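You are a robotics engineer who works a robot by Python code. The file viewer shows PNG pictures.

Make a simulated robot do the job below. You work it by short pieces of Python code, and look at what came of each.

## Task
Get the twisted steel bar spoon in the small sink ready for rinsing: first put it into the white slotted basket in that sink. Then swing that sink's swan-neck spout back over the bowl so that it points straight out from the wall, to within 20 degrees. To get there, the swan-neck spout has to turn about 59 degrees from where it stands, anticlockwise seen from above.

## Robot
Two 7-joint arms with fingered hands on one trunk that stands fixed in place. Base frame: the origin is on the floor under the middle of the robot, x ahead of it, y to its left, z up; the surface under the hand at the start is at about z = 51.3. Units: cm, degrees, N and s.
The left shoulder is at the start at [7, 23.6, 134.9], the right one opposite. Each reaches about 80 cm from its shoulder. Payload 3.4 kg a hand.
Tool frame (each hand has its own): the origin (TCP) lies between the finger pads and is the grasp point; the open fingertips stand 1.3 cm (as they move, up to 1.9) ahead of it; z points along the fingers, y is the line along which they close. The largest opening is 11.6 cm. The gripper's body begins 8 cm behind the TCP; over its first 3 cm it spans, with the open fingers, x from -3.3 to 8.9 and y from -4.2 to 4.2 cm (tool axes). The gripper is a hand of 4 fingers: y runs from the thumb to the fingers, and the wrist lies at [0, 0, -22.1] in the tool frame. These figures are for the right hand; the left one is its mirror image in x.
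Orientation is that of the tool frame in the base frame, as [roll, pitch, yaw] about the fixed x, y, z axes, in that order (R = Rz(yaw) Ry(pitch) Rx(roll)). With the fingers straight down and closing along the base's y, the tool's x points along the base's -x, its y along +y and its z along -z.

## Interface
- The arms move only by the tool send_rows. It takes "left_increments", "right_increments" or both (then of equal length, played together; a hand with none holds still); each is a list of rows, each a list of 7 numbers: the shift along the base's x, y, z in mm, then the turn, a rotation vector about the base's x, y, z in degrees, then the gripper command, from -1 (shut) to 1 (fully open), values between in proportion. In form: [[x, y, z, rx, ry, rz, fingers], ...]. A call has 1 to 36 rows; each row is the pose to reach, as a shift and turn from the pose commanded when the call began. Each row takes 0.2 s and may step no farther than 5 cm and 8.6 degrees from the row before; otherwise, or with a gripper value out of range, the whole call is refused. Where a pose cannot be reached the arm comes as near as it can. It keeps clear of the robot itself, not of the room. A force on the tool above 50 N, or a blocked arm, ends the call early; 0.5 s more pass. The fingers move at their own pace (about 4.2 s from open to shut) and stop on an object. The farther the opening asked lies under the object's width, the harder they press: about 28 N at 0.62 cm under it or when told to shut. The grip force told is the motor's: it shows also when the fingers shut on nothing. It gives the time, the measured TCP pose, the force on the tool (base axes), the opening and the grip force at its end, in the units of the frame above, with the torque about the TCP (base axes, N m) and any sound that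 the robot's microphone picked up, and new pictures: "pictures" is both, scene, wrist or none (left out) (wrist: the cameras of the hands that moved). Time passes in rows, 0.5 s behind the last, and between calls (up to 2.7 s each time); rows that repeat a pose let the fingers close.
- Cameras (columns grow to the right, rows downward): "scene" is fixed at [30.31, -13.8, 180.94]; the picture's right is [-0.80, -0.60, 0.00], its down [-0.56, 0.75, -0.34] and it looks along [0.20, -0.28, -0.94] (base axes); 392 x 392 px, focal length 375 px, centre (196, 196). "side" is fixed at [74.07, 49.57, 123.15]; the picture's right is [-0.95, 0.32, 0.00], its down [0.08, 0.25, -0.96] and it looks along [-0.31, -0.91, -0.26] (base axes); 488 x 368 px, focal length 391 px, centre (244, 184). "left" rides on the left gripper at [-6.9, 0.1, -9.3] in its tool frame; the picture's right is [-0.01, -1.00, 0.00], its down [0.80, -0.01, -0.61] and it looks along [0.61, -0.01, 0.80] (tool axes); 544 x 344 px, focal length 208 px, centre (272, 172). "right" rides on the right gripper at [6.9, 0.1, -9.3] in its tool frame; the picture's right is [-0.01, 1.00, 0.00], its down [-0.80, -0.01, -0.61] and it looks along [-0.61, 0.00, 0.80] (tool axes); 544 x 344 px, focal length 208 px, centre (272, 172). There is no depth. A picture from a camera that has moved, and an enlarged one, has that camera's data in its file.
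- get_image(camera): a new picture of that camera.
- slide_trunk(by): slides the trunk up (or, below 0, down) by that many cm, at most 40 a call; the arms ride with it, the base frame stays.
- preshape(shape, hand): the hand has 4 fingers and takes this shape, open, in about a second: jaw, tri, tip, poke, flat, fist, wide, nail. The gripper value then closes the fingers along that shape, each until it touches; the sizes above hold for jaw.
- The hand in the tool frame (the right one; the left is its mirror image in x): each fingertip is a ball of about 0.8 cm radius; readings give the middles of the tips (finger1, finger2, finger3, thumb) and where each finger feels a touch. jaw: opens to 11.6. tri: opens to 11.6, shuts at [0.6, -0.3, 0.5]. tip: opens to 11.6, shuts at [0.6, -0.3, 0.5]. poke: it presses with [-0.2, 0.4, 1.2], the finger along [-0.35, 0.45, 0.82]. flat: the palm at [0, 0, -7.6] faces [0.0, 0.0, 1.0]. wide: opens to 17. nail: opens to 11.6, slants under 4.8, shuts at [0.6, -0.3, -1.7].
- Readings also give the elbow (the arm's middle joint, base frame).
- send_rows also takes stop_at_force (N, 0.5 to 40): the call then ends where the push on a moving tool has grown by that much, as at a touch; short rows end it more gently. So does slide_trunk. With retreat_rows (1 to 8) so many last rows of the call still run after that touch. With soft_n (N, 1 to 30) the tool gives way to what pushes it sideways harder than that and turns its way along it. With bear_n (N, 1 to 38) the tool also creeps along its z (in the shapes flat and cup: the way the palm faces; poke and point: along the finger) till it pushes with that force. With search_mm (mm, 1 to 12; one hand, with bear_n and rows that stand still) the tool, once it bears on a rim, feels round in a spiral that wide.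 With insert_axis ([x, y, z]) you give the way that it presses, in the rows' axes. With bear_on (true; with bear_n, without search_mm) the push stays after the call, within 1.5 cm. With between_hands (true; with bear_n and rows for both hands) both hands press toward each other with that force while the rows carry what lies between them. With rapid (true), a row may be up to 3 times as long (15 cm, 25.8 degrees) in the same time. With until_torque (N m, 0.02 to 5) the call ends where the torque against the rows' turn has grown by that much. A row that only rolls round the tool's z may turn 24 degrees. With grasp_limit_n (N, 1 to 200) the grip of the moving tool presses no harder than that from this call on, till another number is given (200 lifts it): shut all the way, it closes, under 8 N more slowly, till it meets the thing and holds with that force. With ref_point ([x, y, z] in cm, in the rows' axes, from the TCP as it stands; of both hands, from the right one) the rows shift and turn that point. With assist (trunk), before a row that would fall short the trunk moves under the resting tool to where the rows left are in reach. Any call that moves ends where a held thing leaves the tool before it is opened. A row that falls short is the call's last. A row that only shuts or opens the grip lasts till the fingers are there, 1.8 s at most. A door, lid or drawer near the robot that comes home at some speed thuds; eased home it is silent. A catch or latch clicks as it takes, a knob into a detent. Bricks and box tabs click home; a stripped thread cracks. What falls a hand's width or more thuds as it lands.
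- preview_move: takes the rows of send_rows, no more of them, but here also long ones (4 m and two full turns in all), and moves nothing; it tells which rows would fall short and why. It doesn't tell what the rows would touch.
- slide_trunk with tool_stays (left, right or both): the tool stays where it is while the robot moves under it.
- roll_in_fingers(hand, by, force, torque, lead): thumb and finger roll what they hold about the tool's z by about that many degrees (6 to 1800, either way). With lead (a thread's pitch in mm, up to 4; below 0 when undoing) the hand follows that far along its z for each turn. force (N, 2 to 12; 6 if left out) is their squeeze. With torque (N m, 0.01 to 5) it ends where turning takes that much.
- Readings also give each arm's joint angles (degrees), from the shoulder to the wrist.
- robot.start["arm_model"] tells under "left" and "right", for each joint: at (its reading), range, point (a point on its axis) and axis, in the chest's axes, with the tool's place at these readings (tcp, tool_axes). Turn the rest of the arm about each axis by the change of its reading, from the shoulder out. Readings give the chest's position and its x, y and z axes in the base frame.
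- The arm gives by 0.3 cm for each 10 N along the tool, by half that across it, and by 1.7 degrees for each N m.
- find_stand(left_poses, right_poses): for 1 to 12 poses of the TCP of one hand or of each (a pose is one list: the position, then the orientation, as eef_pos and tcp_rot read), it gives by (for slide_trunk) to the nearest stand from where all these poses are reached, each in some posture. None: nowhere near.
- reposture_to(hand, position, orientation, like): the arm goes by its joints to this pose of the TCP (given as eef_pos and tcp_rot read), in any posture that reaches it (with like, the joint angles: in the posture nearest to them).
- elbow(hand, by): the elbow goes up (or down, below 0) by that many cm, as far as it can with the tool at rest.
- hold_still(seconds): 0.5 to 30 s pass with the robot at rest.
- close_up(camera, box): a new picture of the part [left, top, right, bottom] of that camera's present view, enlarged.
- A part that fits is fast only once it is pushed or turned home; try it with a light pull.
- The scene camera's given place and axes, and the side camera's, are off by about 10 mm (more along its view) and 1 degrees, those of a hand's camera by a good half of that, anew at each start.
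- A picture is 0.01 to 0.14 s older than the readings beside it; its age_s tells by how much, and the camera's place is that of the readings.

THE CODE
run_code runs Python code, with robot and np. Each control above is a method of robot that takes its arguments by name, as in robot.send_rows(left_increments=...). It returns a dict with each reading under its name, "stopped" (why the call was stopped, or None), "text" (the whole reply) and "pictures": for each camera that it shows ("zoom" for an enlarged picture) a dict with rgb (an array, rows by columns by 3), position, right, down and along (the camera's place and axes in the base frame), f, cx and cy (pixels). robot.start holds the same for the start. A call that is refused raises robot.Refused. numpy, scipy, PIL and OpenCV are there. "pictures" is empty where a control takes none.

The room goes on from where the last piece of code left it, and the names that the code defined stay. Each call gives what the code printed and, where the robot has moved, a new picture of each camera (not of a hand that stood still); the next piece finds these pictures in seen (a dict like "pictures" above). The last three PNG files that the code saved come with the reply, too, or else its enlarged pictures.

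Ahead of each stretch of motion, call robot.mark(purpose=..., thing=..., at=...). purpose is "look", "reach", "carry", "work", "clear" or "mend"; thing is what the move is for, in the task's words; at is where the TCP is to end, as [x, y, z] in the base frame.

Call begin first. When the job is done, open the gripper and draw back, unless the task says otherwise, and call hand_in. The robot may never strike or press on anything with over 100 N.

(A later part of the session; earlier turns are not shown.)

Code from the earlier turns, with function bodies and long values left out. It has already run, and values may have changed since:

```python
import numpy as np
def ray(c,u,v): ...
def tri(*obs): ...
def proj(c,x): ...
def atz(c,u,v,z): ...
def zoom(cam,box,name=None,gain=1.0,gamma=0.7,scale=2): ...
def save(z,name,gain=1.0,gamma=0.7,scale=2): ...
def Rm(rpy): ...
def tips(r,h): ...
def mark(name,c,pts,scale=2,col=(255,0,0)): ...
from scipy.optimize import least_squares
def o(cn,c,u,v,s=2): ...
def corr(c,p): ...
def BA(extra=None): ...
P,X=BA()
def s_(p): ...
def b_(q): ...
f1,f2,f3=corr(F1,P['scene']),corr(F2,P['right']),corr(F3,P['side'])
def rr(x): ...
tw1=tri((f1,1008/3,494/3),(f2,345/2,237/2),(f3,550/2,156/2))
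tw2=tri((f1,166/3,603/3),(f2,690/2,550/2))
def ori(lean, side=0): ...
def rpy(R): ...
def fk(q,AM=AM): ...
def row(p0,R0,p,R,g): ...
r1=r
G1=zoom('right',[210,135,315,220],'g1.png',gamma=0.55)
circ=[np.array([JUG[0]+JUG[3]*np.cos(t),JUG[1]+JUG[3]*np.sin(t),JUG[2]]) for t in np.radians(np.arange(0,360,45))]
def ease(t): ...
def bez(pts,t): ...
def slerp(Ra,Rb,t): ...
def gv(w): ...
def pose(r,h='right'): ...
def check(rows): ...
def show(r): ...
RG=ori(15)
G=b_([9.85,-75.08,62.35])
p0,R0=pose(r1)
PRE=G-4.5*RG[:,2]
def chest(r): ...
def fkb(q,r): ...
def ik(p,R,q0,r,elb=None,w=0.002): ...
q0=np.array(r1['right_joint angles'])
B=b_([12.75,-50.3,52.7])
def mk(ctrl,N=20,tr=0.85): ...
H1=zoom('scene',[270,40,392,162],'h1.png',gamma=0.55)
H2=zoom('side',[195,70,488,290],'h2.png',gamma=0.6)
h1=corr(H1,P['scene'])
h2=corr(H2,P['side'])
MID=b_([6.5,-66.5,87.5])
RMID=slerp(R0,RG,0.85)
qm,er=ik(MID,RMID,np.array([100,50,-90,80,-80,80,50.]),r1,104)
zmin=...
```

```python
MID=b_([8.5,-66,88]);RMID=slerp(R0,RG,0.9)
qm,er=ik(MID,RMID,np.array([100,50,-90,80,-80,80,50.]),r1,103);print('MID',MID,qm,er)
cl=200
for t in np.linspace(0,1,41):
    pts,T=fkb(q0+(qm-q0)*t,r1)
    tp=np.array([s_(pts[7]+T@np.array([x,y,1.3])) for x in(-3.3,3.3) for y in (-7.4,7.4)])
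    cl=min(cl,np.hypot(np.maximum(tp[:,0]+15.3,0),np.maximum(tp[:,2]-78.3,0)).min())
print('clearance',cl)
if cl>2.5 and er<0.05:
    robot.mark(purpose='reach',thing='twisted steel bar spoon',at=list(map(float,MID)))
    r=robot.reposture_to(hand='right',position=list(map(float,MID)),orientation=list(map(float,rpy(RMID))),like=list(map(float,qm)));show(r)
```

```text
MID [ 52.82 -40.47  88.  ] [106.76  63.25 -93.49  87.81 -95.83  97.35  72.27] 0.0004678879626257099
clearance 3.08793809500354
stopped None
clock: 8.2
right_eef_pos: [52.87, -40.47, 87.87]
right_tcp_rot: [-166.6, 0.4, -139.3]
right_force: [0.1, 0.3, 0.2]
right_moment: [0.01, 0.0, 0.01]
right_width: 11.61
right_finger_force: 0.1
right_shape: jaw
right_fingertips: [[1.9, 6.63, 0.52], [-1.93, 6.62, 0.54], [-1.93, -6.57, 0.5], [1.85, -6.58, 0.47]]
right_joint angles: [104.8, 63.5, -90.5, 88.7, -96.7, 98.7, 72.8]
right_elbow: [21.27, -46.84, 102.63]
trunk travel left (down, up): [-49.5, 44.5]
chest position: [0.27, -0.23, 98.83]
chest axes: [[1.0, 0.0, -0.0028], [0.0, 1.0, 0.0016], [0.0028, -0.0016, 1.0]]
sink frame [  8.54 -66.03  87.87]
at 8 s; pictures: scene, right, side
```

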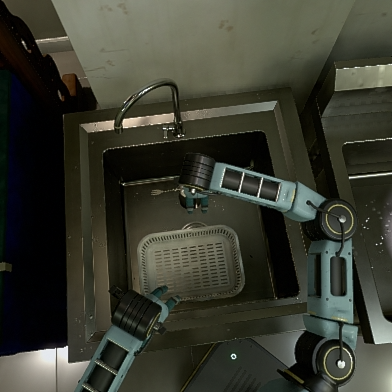

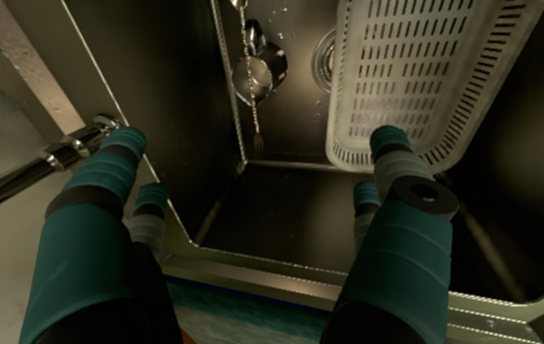

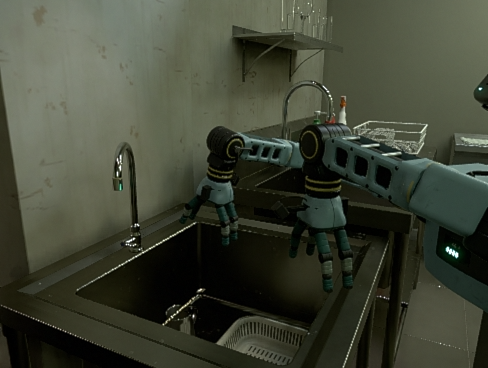

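```python
r2=r
I1=zoom('right',[170,0,340,155],'i1.png',gamma=0.55,scale=3)
mark('i1.png',corr(I1,P['right']),[X['btip'],X['bneck'],X['fneck'],tw1[0],tw2[0]]+circ,scale=3)
I2=zoom('right',[210,40,300,125],'i2.png',gamma=0.55,scale=2)
mark('i2.png',corr(I2,P['right']),[X['btip'],X['bneck'],X['fneck'],tw1[0],tw2[0]]+circ,scale=2)
pc,Rc=MID.copy(),RMID.copy()
N=19
rows=[row(pc,Rc,bez([pc,G-14*RG[:,2],PRE],ease(i/N)),slerp(Rc,RG,ease(i/N)),max(gv(1.4),1-i*0.11)) for i in range(1,N+1)]
tail=[row(pc,Rc,G,RG,-1),row(pc,Rc,G-5*RG[:,2],RG,-1),row(pc,Rc,B+[0,0,10],ori(0),-1),row(pc,Rc,B,ori(0),-1)]
check(rows);print(robot.preview_move(right_increments=rows+tail)['text'])
```

```text
n 19 max step cm 1.8234688910006505 deg 0.3751175813020831
every row is in reach
right fingertips at the last pose, as now bent (base frame): [[38.6, -23.1, 52.2], [41.3, -20.4, 52.2], [50.7, -29.7, 52.2], [48.0, -32.4, 52.2]]
at 8 s; pictures: scene, side, i1.png, i2.png
```

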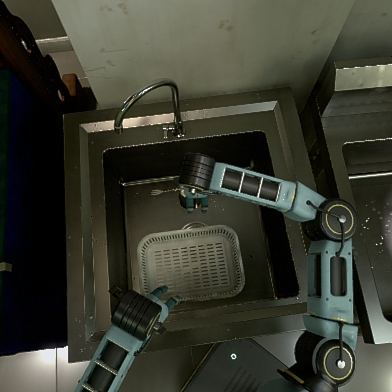

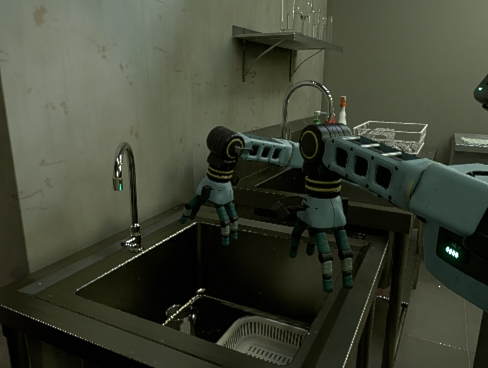

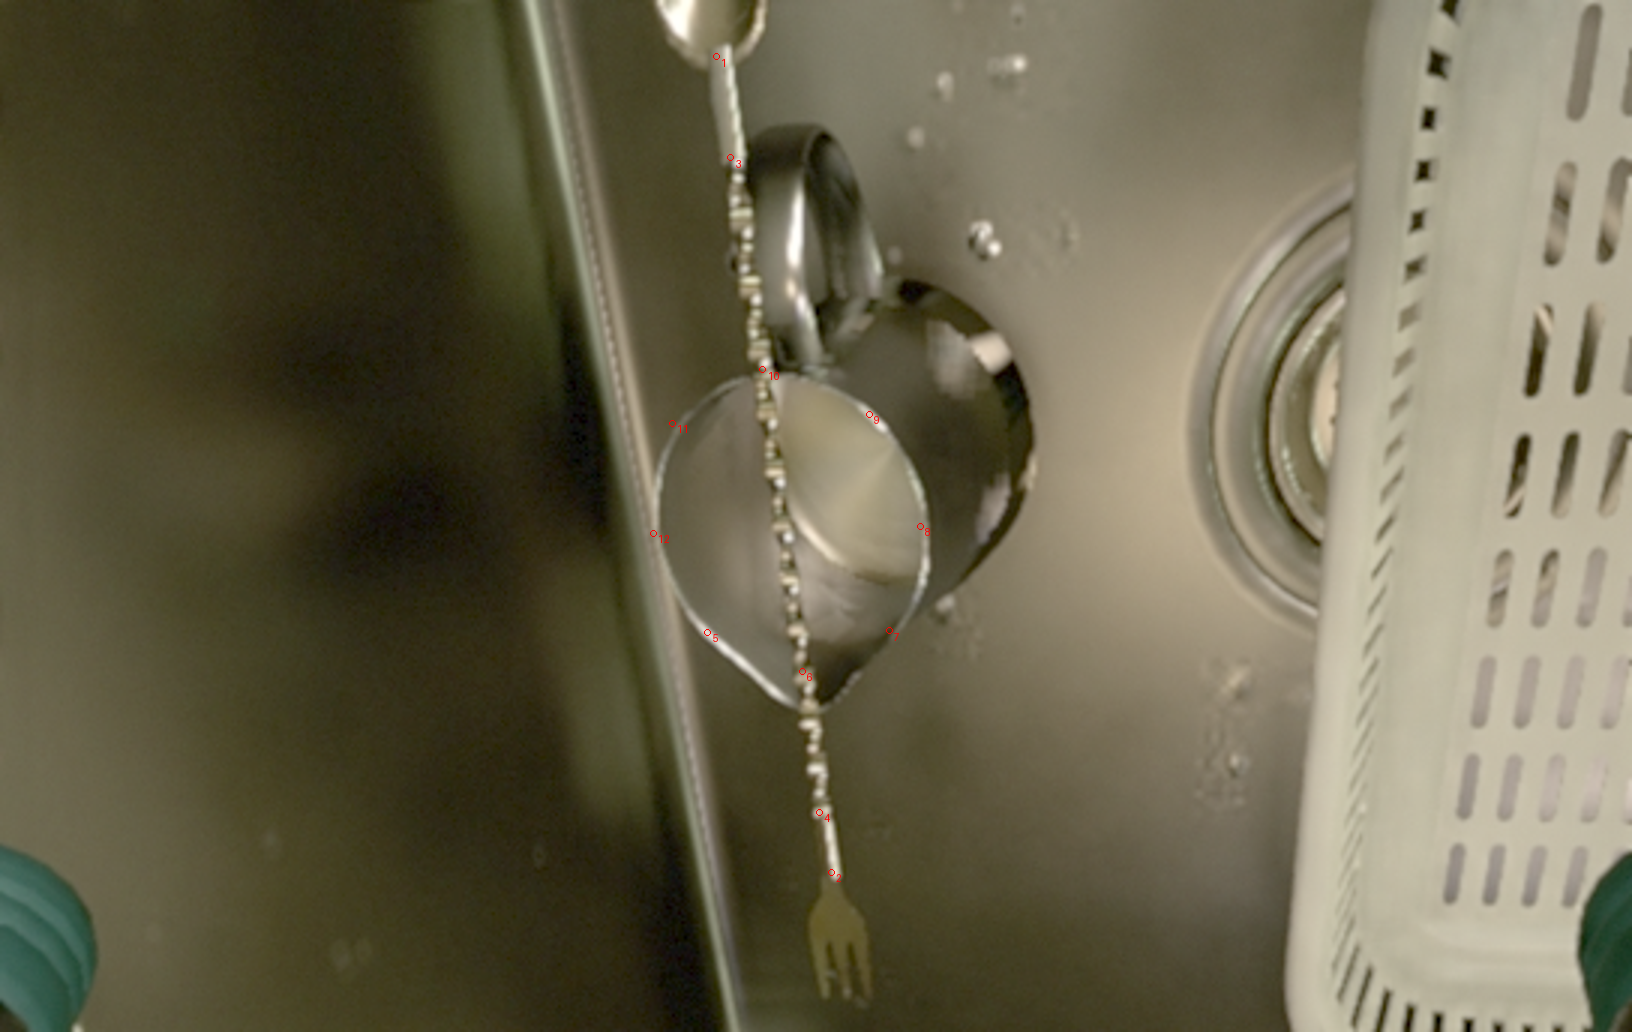

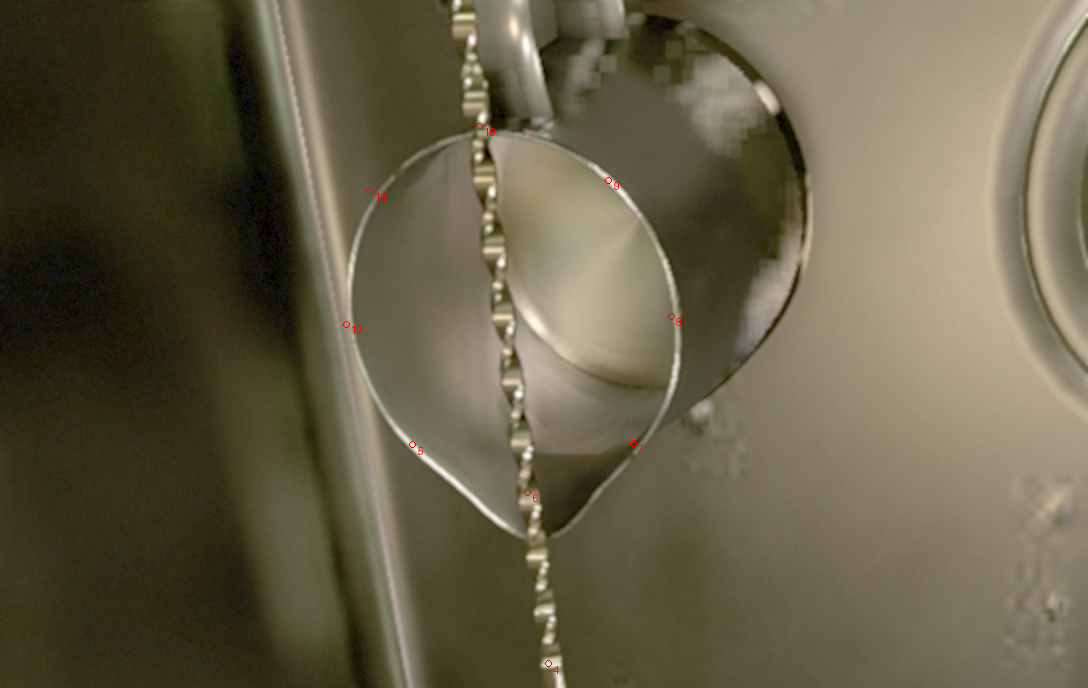

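```python
G=b_([9.9,-75.03,62.35]);PRE=G-4.0*RG[:,2]
rows=[row(pc,Rc,bez([pc,G-14*RG[:,2],PRE],ease(i/N)),slerp(Rc,RG,ease(i/N)),max(gv(1.35),1-i*0.11)) for i in range(1,N+1)]
robot.mark(purpose='reach',thing='twisted steel bar spoon',at=list(map(float,G)))
r=robot.send_rows(right_increments=rows);show(r);print('aim',PRE,rpy(RG))
r3=r;pc,Rc=PRE.copy(),RG.copy()
J1=zoom('right',[140,20,380,230],'j1.png',gamma=0.6,scale=3)
mark('j1.png',corr(J1,P['right']),[X['btip'],X['bneck'],X['fneck'],tw1[0],tw2[0]]+circ,scale=3)
mark('j1.png',corr(J1,P['right']),tips(r,'right'),scale=3,col=(255,255,0))
J2=zoom('side',[150,280,230,340],'j2.png',gamma=0.5,scale=2)
mark('j2.png',corr(J2,P['side']),circ);mark('j2.png',corr(J2,P['side']),tips(r,'right'),col=(255,255,0))
```

```text
stopped None
clock: 12.5
right_eef_pos: [59.41, -45.06, 66.21]
right_tcp_rot: [-165.2, -0.1, -134.5]
right_force: [-0.5, 0.5, 0.3]
right_moment: [0.03, 0.01, -0.02]
right_width: 1.24
right_finger_force: 0.0
right_shape: jaw
right_fingertips: [[1.8, 1.41, 0.46], [-1.85, 1.41, 0.45], [-1.87, -1.36, 0.51], [1.87, -1.56, 0.45]]
right_joint angles: [80.2, 52.0, -95.5, 62.2, -102.4, 67.4, 59.2]
right_elbow: [25.63, -43.41, 95.62]
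right joints allow a turn about the tool's z of: [110.0, -230.0]
trunk travel left (down, up): [-49.5, 44.5]
chest position: [0.3, -0.23, 98.83]
chest axes: [[1.0, 0.0, -0.0031], [0.0, 1.0, 0.0017], [0.0031, -0.0017, 1.0]]
sink frame [  9.89 -73.91  66.21]
aim [ 59.48 -45.11  66.21] [-165.     0.  -134.8]
at 12 s; pictures: scene, right, side, j1.png, j2.png
```

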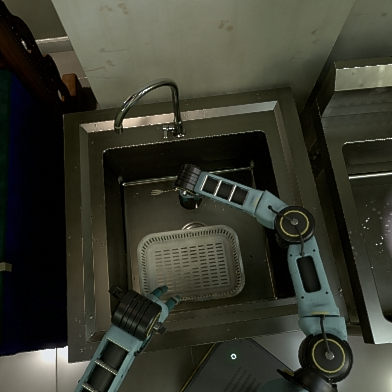

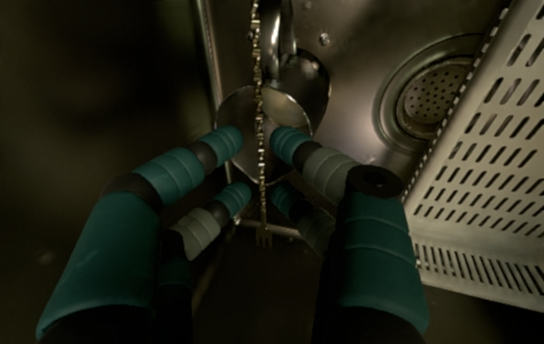

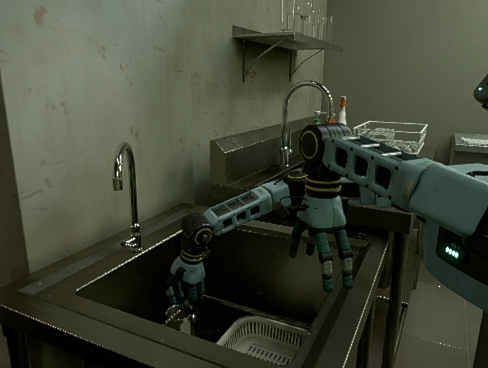

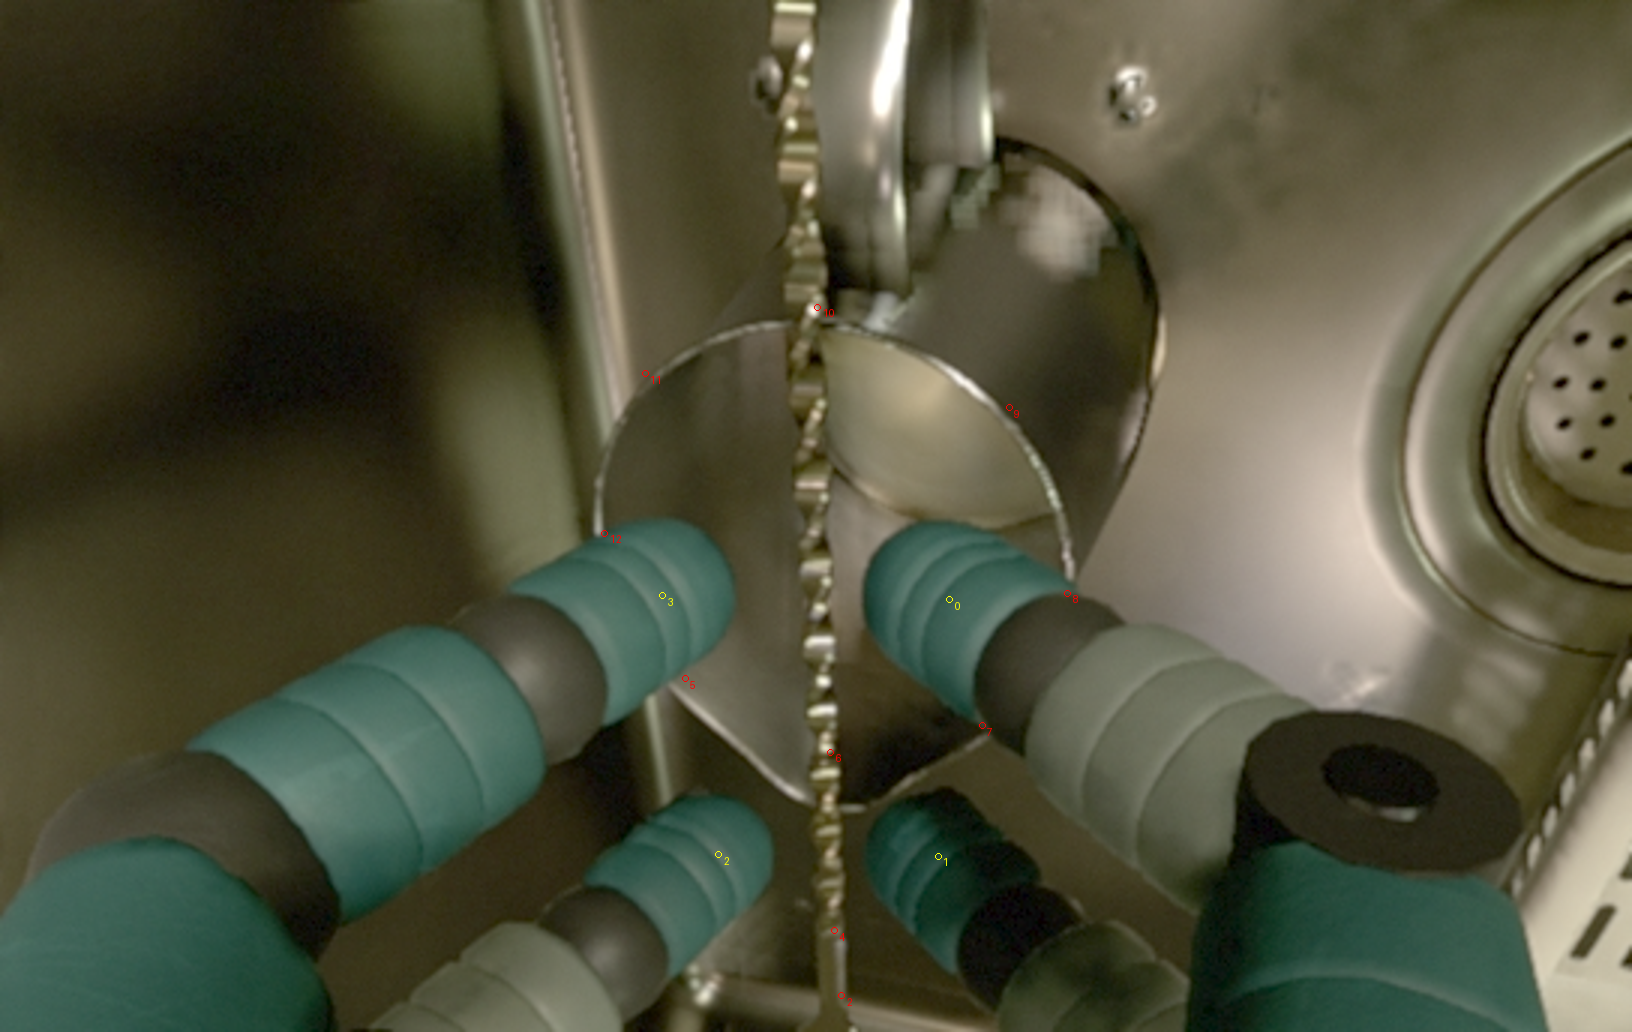

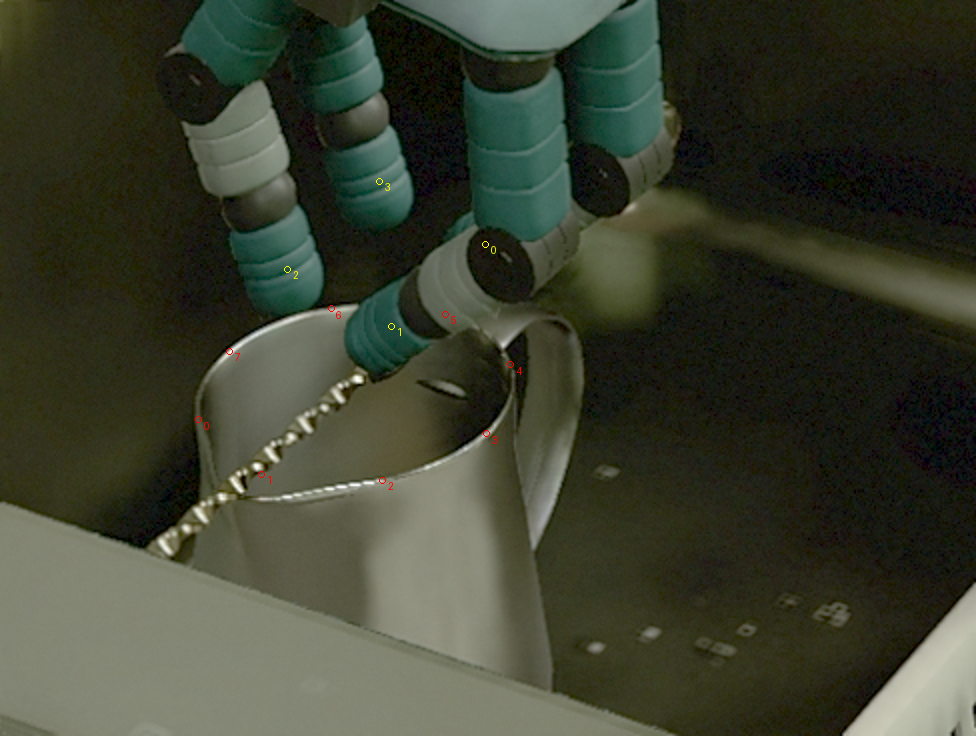

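```python
j1=corr(J1,P['right']);j2=corr(J2,P['side']);i2=corr(I2,P['right']);g1=corr(G1,P['right'])
pt,Rt=pose(r3)
def t_(p): return Rt.T@(np.array(p)-pt)
for n,a_,c_ in [('f3',(603,945),(258,203)),('th',(520,680),(353,120)),('f2',(1020,945),(432,303))]:
    x,e=tri((j1,a_[0]/3,a_[1]/3),(j2,c_[0]/2,c_[1]/2));print(n,t_(x),e)
def atx(c,u,v,x):
    p,d=ray(c,u,v);p=t_(p);d=Rt.T@d;return p+d*(x-p[0])/d[0]
for n,uv,x in [('f3',(603,945),-1.87),('th',(520,680),1.87),('f2',(1020,945),-1.87),('f1',(1062,680),1.87)]: print(n,atx(j1,uv[0]/3,uv[1]/3,x))
rimN=[(j1,3,[(598,500),(612,430),(655,373),(720,335),(770,324),(860,328),(930,356),(985,397),(1035,460),(1068,550)]),
      (i2,2,[(350,285),(365,218),(410,163),(455,138),(540,138),(605,178),(655,240),(678,330),(360,360)]),
      (g1,2,[(585,317),(640,330),(680,370),(470,400),(485,447),(525,477),(530,325)]),
      (j2,2,[(198,405),(230,348),(280,319),(330,307),(513,385),(490,432),(430,466)])]
rim=rimN
s=least_squares(rr,[60,-46,62,3.5]);print('rim',s.x,s_(s.x[:3]),s.fun);JUG2=s.x
rim=rimN[:1];s=least_squares(lambda x:rr(np.r_[x,JUG2[3]]),JUG2[:3]);print('rim from close view',s_(s.x))
rod=[(j1,3,[(794,20),(798,160),(805,285),(807,390),(812,490),(816,572),(820,648),(822,713),(825,775),(832,960)]),
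     (i2,2,[(464,22),(476,102),(484,178),(494,250),(503,317),(512,382),(520,440),(537,555),(552,662)]),
     (g1,2,[(370,257),(420,295),(513,361),(571,405),(628,446),(682,487),(760,542)]),
     (f3,2,[(570,138),(432,251),(338,335),(232,427),(165,485)]),
     (f1,3,[(1060,488),(810,518),(598,546),(386,573),(110,610)])]
def rl(x):
    a=b_([9.9,x[0],x[1]]);dd=b_([1,x[2],x[3]]);out=[]
    for c,s,pp in rod:
        for u,v in pp:
            p,d=ray(c,u/s,v/s);n=np.cross(d,dd);out.append((a-p)@n/np.linalg.norm(n)*(3 if c is j1 else 1))
    return out
s=least_squares(rl,[-75,62.3,0,0]);print('rod',s.x[:2],np.degrees(s.x[2:]),s.fun);ROD=s.x
for du in(-1.9,1.9): print('rod in tool',t_(b_([9.9+du,ROD[0]+du*ROD[2],ROD[1]+du*ROD[3]])))
print('rim spout side',[s_(atz(j1,u/3,v/3,JUG2[2])) for u,v in [(680,700),(740,757),(830,808),(930,770),(985,735)]])
```

```text
f3 [-1.99 -2.46 -0.83] [0.1, 0.1]
th [ 1.75 -2.59 -0.85] [0.11, 0.11]
f2 [-2.04  2.31 -0.84] [0.01, 0.01]
f3 [-1.87 -2.51 -0.98]
th [ 1.87 -2.61 -1.11]
f2 [-1.87  2.27 -1.  ]
f1 [ 1.87  2.34 -1.14]
rim [ 60.2  -45.88  62.06   3.51] [  9.86 -75.05  62.06] [ 0.1   0.11  0.06  0.02 -0.01 -0.   -0.02 -0.04 -0.07 -0.07 -0.09 -0.05
 -0.04  0.02  0.08  0.05  0.08  0.05 -0.09 -0.02  0.01 -0.1  -0.1   0.
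  0.06 -0.02 -0.02  0.01  0.05 -0.02 -0.02  0.07  0.04]
rim from close view [  9.84 -75.1   62.15]
rod [-75.23  62.05] [0.38 0.63] [ 0.   -0.06  0.   -0.09 -0.06 -0.04 -0.   -0.04 -0.02 -0.06  0.14  0.15
  0.11  0.11  0.1   0.1   0.1   0.13  0.13  0.   -0.03  0.03 -0.    0.02
 -0.02  0.04  0.03 -0.08 -0.03 -0.02 -0.01  0.03 -0.01  0.   -0.01  0.02]
rod in tool [ 1.89 -0.22  4.38]
rod in tool [-1.91 -0.22  4.34]
rim spout side [array([ 12.52, -77.71,  62.06]), array([ 13.53, -76.73,  62.06]), array([ 14.32, -75.16,  62.06]), array([ 13.13, -73.45,  62.06]), array([ 12.26, -72.61,  62.06])]
at 12 s; pictures: none, as the robot has not moved
```

```python
RG=ori(9)
rodp=b_([9.9,-75.14,62.4]);G=rodp-RG@np.array([0,0.03,0.32])
def rimclear(p,R,c=b_([9.84,-75.10,62.18]),Rr=3.46):
    out=[]
    for tip,jt in [([1.8,1.41,.46],[1.85,2.32,-1]),([-1.85,1.41,.45],[-1.9,2.3,-.95]),([-1.87,-1.36,.51],[-1.9,-2.45,-.9]),([1.87,-1.56,.45],[1.85,-2.6,-1])]:
        a=np.array([p+R@(np.array(tip)*(1-t)+np.array(jt)*t)-c for t in np.linspace(0,1,20)])
        out.append(np.hypot(np.hypot(a[:,0],a[:,1])-Rr,a[:,2]).min())
    return np.array(out)
print('axis to rim',rimclear(G,RG))
N=7
rows=[row(pt,Rt,bez([pt,G-2*RG[:,2],G],ease(i/N)),slerp(Rt,RG,ease(min(1,i/N/0.7))),gv(1.35)) for i in range(1,N+1)]
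check(rows);pv=robot.preview_move(right_increments=rows);print(pv['text'])
if pv['text'].startswith('every row'):
    robot.mark(purpose='reach',thing='twisted steel bar spoon',at=list(map(float,G)))
    r=robot.send_rows(right_increments=rows,stop_at_force=4);show(r);print('aim',G,s_(G),rpy(RG))
    r4=r
    K1=zoom('right',[150,50,370,260],'k1.png',gamma=0.55,scale=3)
    mark('k1.png',corr(K1,P['right']),tips(r,'right'),scale=3,col=(255,255,0))
    K2=zoom('side',[150,280,230,340],'k2.png',gamma=0.5,scale=2)
```

```text
axis to rim [1.03 0.93 1.07 1.08]
n 7 max step cm 0.7862175636737656 deg 1.7529262152074727
every row is in reach
right fingertips at the last pose, as now bent (base frame): [[58.1, -46.4, 62.0], [60.8, -43.7, 62.0], [62.7, -45.7, 62.5], [60.1, -48.4, 62.5]]
stopped None
clock: 14.6
right_eef_pos: [60.22, -45.94, 62.83]
right_tcp_rot: [-171.0, 0.3, -135.0]
right_force: [-1.9, -1.1, 4.9]
right_moment: [-0.01, 0.02, 0.0]
right_width: 1.23
right_finger_force: 0.1
right_shape: jaw
right_fingertips: [[1.8, 1.41, 0.46], [-1.85, 1.41, 0.45], [-1.91, -1.35, 0.45], [1.87, -1.56, 0.45]]
right_touch: [[2.25, 2.43, 0.11], [-2.26, 2.32, 0.14], [-2.29, -1.99, 0.86], [2.3, -2.06, 0.92]]
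right_joint angles: [75.5, 42.2, -92.7, 41.1, -94.4, 66.9, 46.2]
right_elbow: [28.5, -39.76, 93.2]
right joints allow a turn about the tool's z of: [120.0, -210.0]
trunk travel left (down, up): [-49.5, 44.5]
chest position: [0.22, -0.19, 98.84]
chest axes: [[1.0, -0.0001, -0.0023], [0.0001, 1.0, 0.0012], [0.0023, -0.0012, 1.0]]
sink frame [  9.84 -75.1   62.83]
aim [ 60.28 -45.91  62.72] [  9.9  -75.12  62.72] [-171.     0.  -134.8]
at 15 s; pictures: scene, right, side, k1.png, k2.png
```

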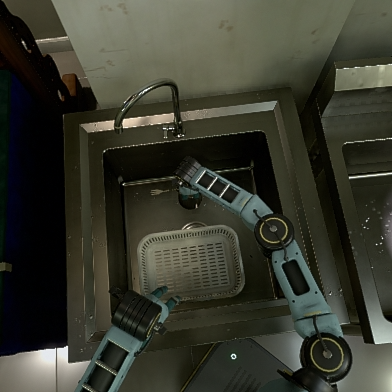

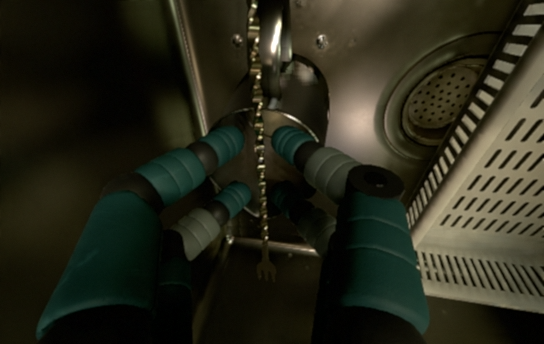

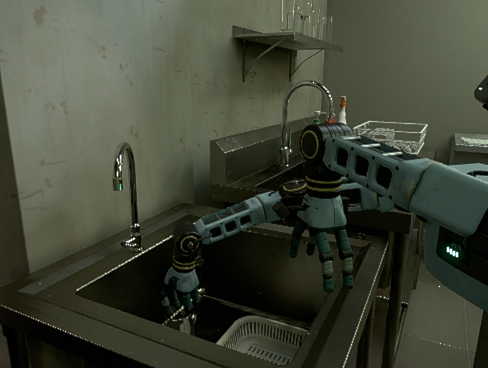

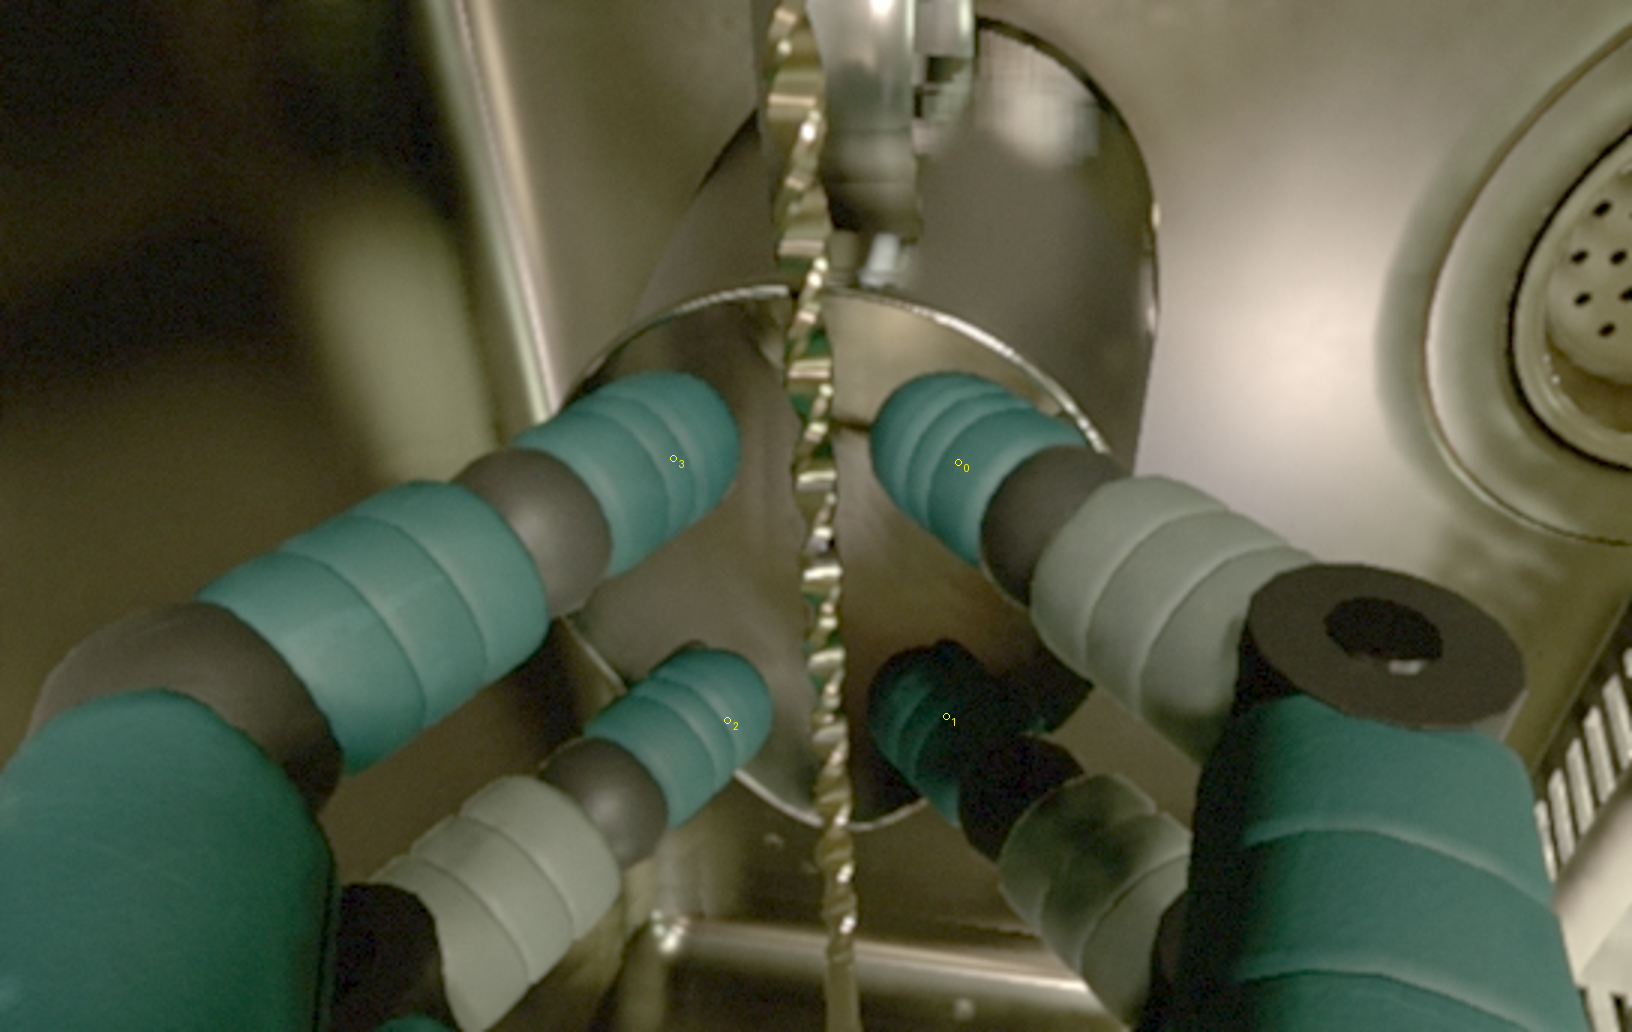

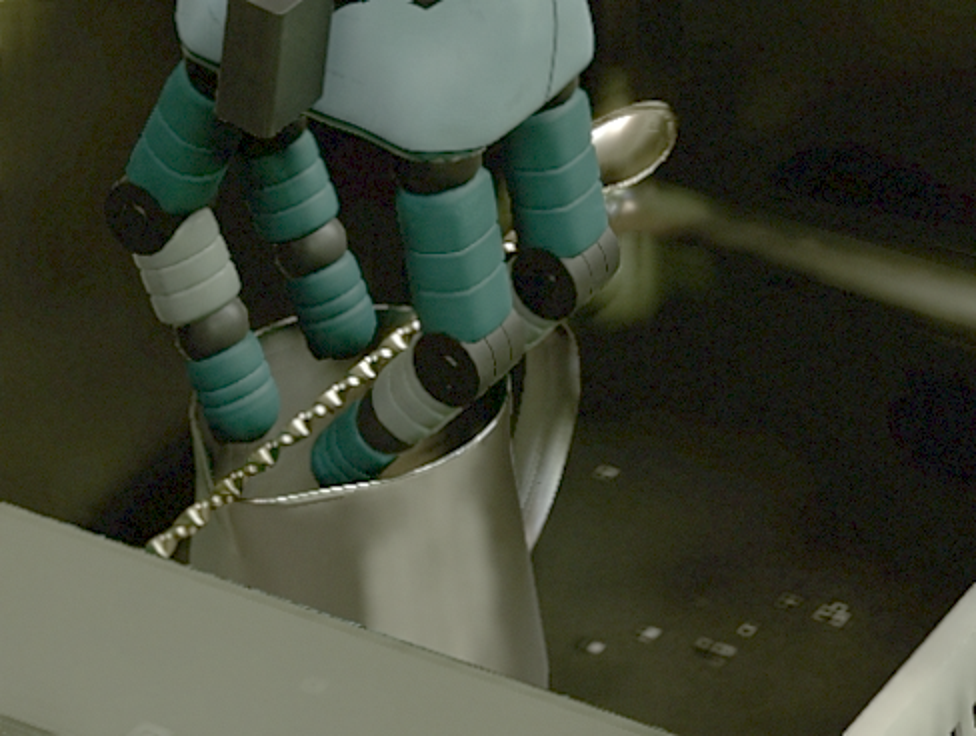

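```python
robot.mark(purpose='reach',thing='twisted steel bar spoon',at=list(map(float,G+[0,0,0.1])))
r=robot.send_rows(right_increments=[[0,0,1,0,0,0,-1]]*2,grasp_limit_n=12);show(r);r5=r
K1=zoom('right',[150,50,370,260],'k1.png',gamma=0.55,scale=2)
K2=zoom('side',[150,280,230,340],'k2.png',gamma=0.5,scale=2)
```

```text
stopped None
clock: 16.2
right_eef_pos: [60.27, -45.94, 62.8]
right_tcp_rot: [-170.8, 0.1, -135.1]
right_force: [-0.4, -1.1, 0.2]
right_moment: [-0.01, 0.0, 0.02]
right_width: 0.0
right_finger_force: 12.2
right_shape: jaw
right_fingertips: [[1.94, 0.31, 0.14], [-1.96, 0.4, 0.28], [-1.87, -0.63, 0.26], [1.82, -0.33, 0.35]]
right_joint angles: [75.6, 42.3, -92.7, 41.3, -94.6, 67.0, 46.4]
right_elbow: [28.42, -40.03, 92.96]
right joints allow a turn about the tool's z of: [120.0, -210.0]
trunk travel left (down, up): [-49.5, 44.5]
chest position: [0.31, -0.23, 98.83]
chest axes: [[1.0, 0.0, -0.0033], [0.0, 1.0, 0.0016], [0.0033, -0.0016, 1.0]]
sink frame [  9.87 -75.14  62.8 ]
at 16 s; pictures: scene, right, side, k1.png, k2.png
```

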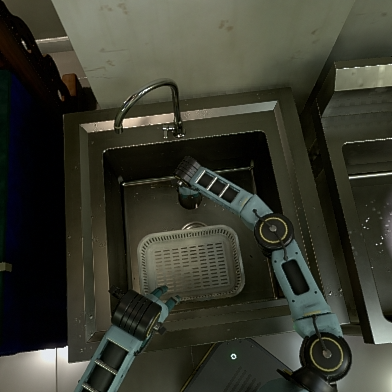

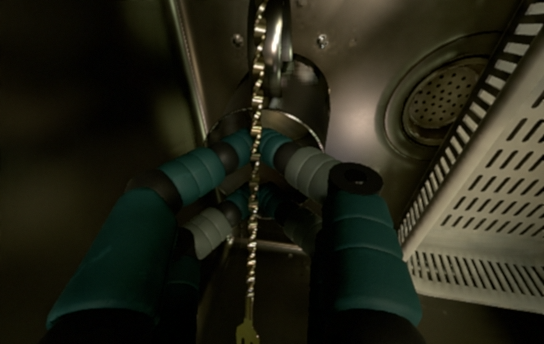

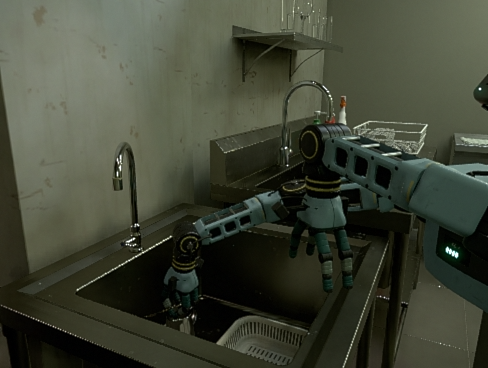

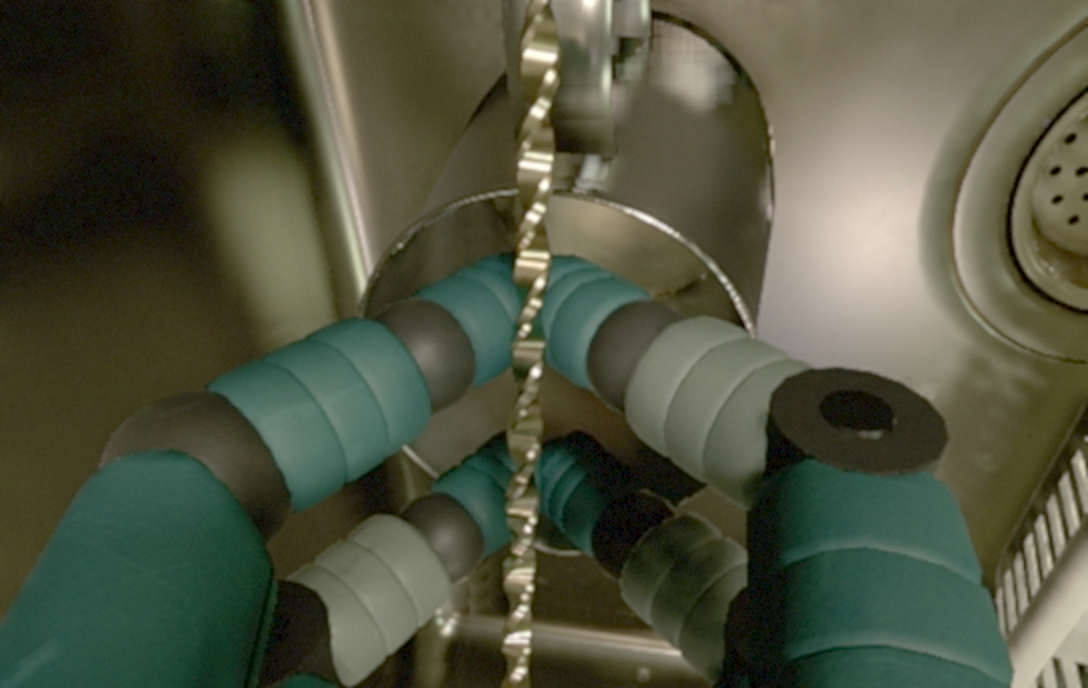

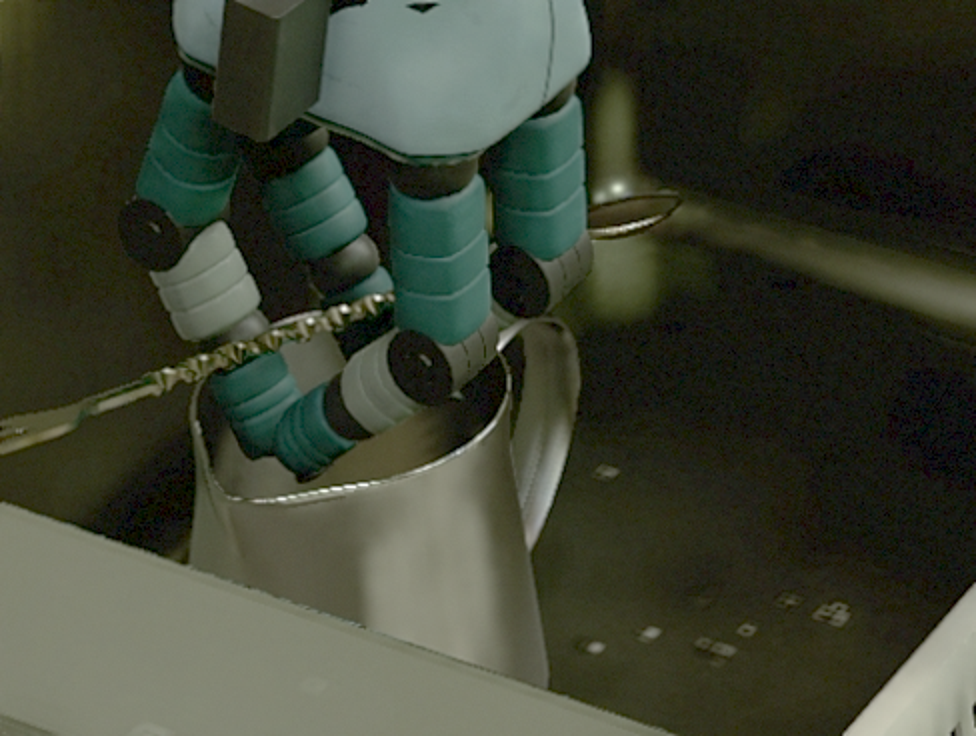

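```python
K1=zoom('right',[100,0,440,344],'k1.png',gamma=0.55,scale=2)
K2=zoom('side',[140,275,240,350],'k2.png',gamma=0.5,scale=2)
K3=zoom('scene',[140,140,240,240],'k3.png',gamma=0.55,scale=2)
```

```text
at 16 s; pictures: k1.png, k2.png, k3.png
```

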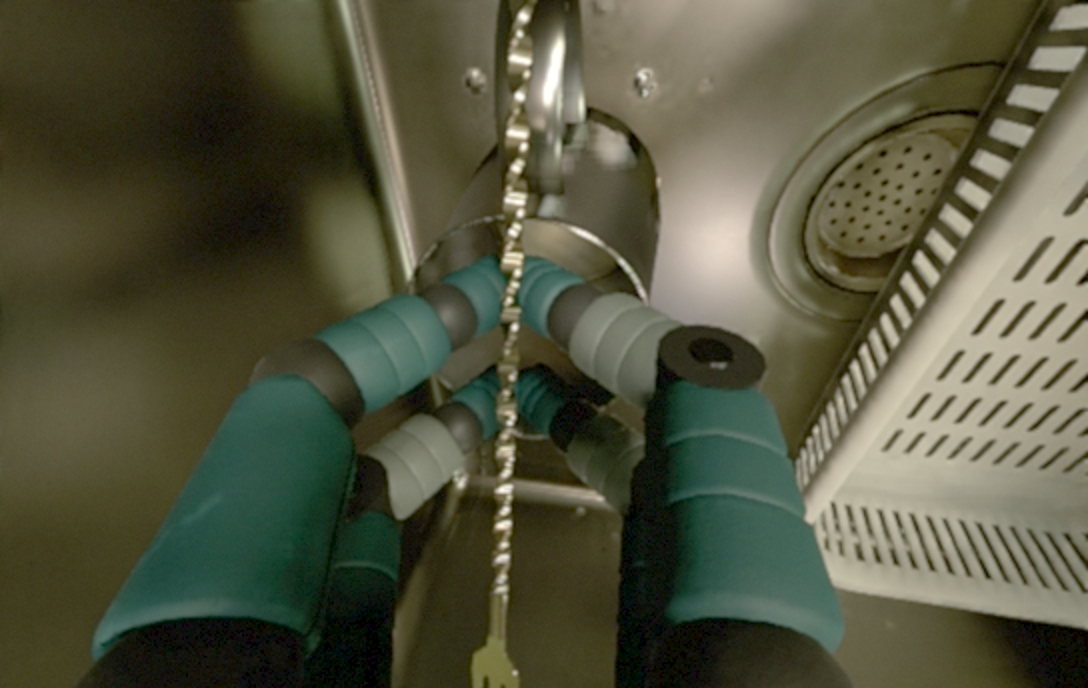

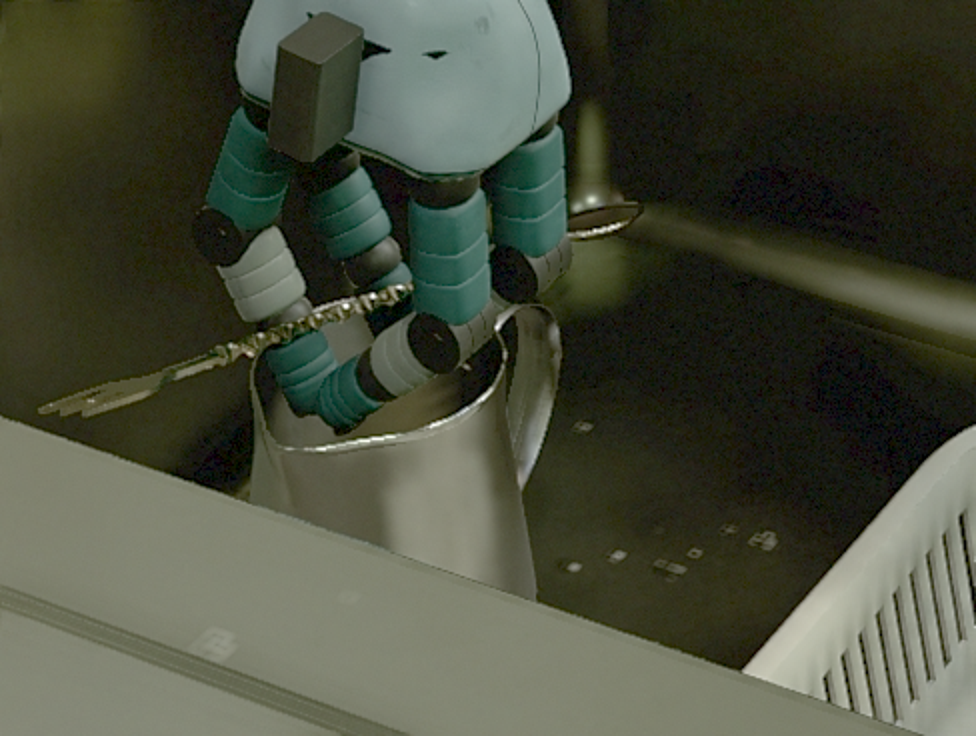

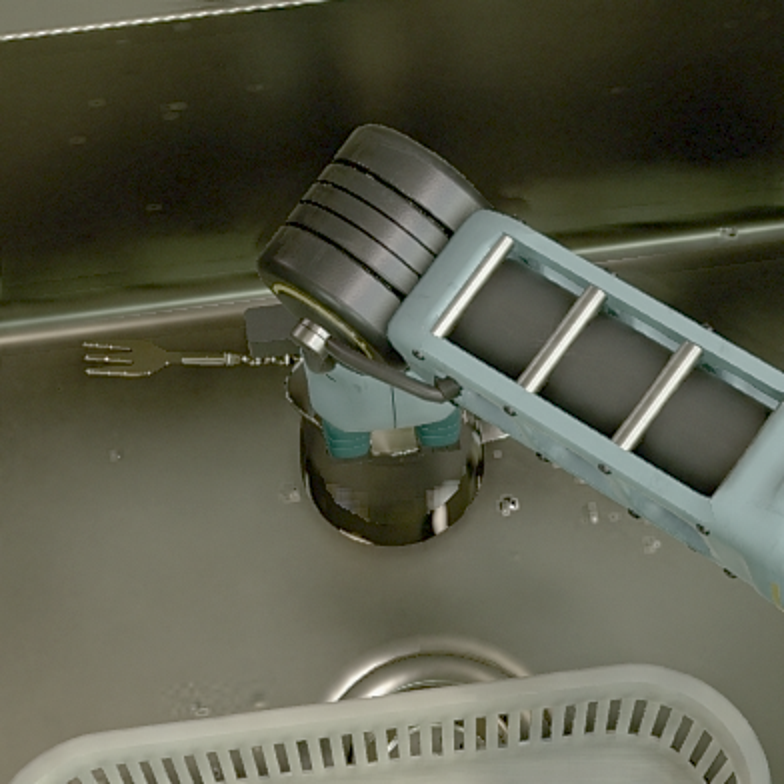

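```python
k1=corr(K1,P['right']);k2=corr(K2,P['side']);k3=corr(K3,P['scene'])
pt,Rt=pose(r5)
for n,ob in [('fork tip mid',[(k2,58,412),(k3,84,358)]),('twist end',[(k2,218,353),(k3,226,359),(k1,499,594)]),('fork neck',[(k2,165,372),(k3,180,359),(k1,497,638)])]:
    x,e=tri(*[(c,u/2,v/2) for c,u,v in ob]);print(n,s_(x),t_(x),e)
def atw(c,u,v,w):
    p,d=ray(c,u,v);p=s_(p);d=s_(d);return p+d*(w-p[1])/d[1]
for w in(-75.2,-75,-74.8,-74.6): print('bowl tip',atw(k2,643/2,205/2,w))
L1=zoom('side',[175,285,225,323],'l1.png',gamma=0.5,scale=2)
L2=zoom('right',[200,0,320,160],'l2.png',gamma=0.55,scale=3)
L3=zoom('left',[272,0,544,172],'l3.png',gamma=0.5,scale=2)
print(robot.get_image(camera='side')['text'])
```

```text
fork tip mid [ 22.27 -75.72  67.6 ] [-12.41  -1.27  -4.63] [0.06, 0.06]
twist end [ 16.6  -75.3   66.34] [-6.74 -0.69 -3.46] [0.18, 0.13, 0.16]
fork neck [ 18.52 -75.38  66.89] [-8.66 -0.85 -3.99] [0.2, 0.18, 0.18]
bowl tip [ -4.12 -75.2   59.44]
bowl tip [ -3.8  -75.    59.66]
bowl tip [ -3.49 -74.8   59.89]
bowl tip [ -3.17 -74.6   60.11]
taken
at 16 s; pictures: l1.png, l2.png, l3.png
```

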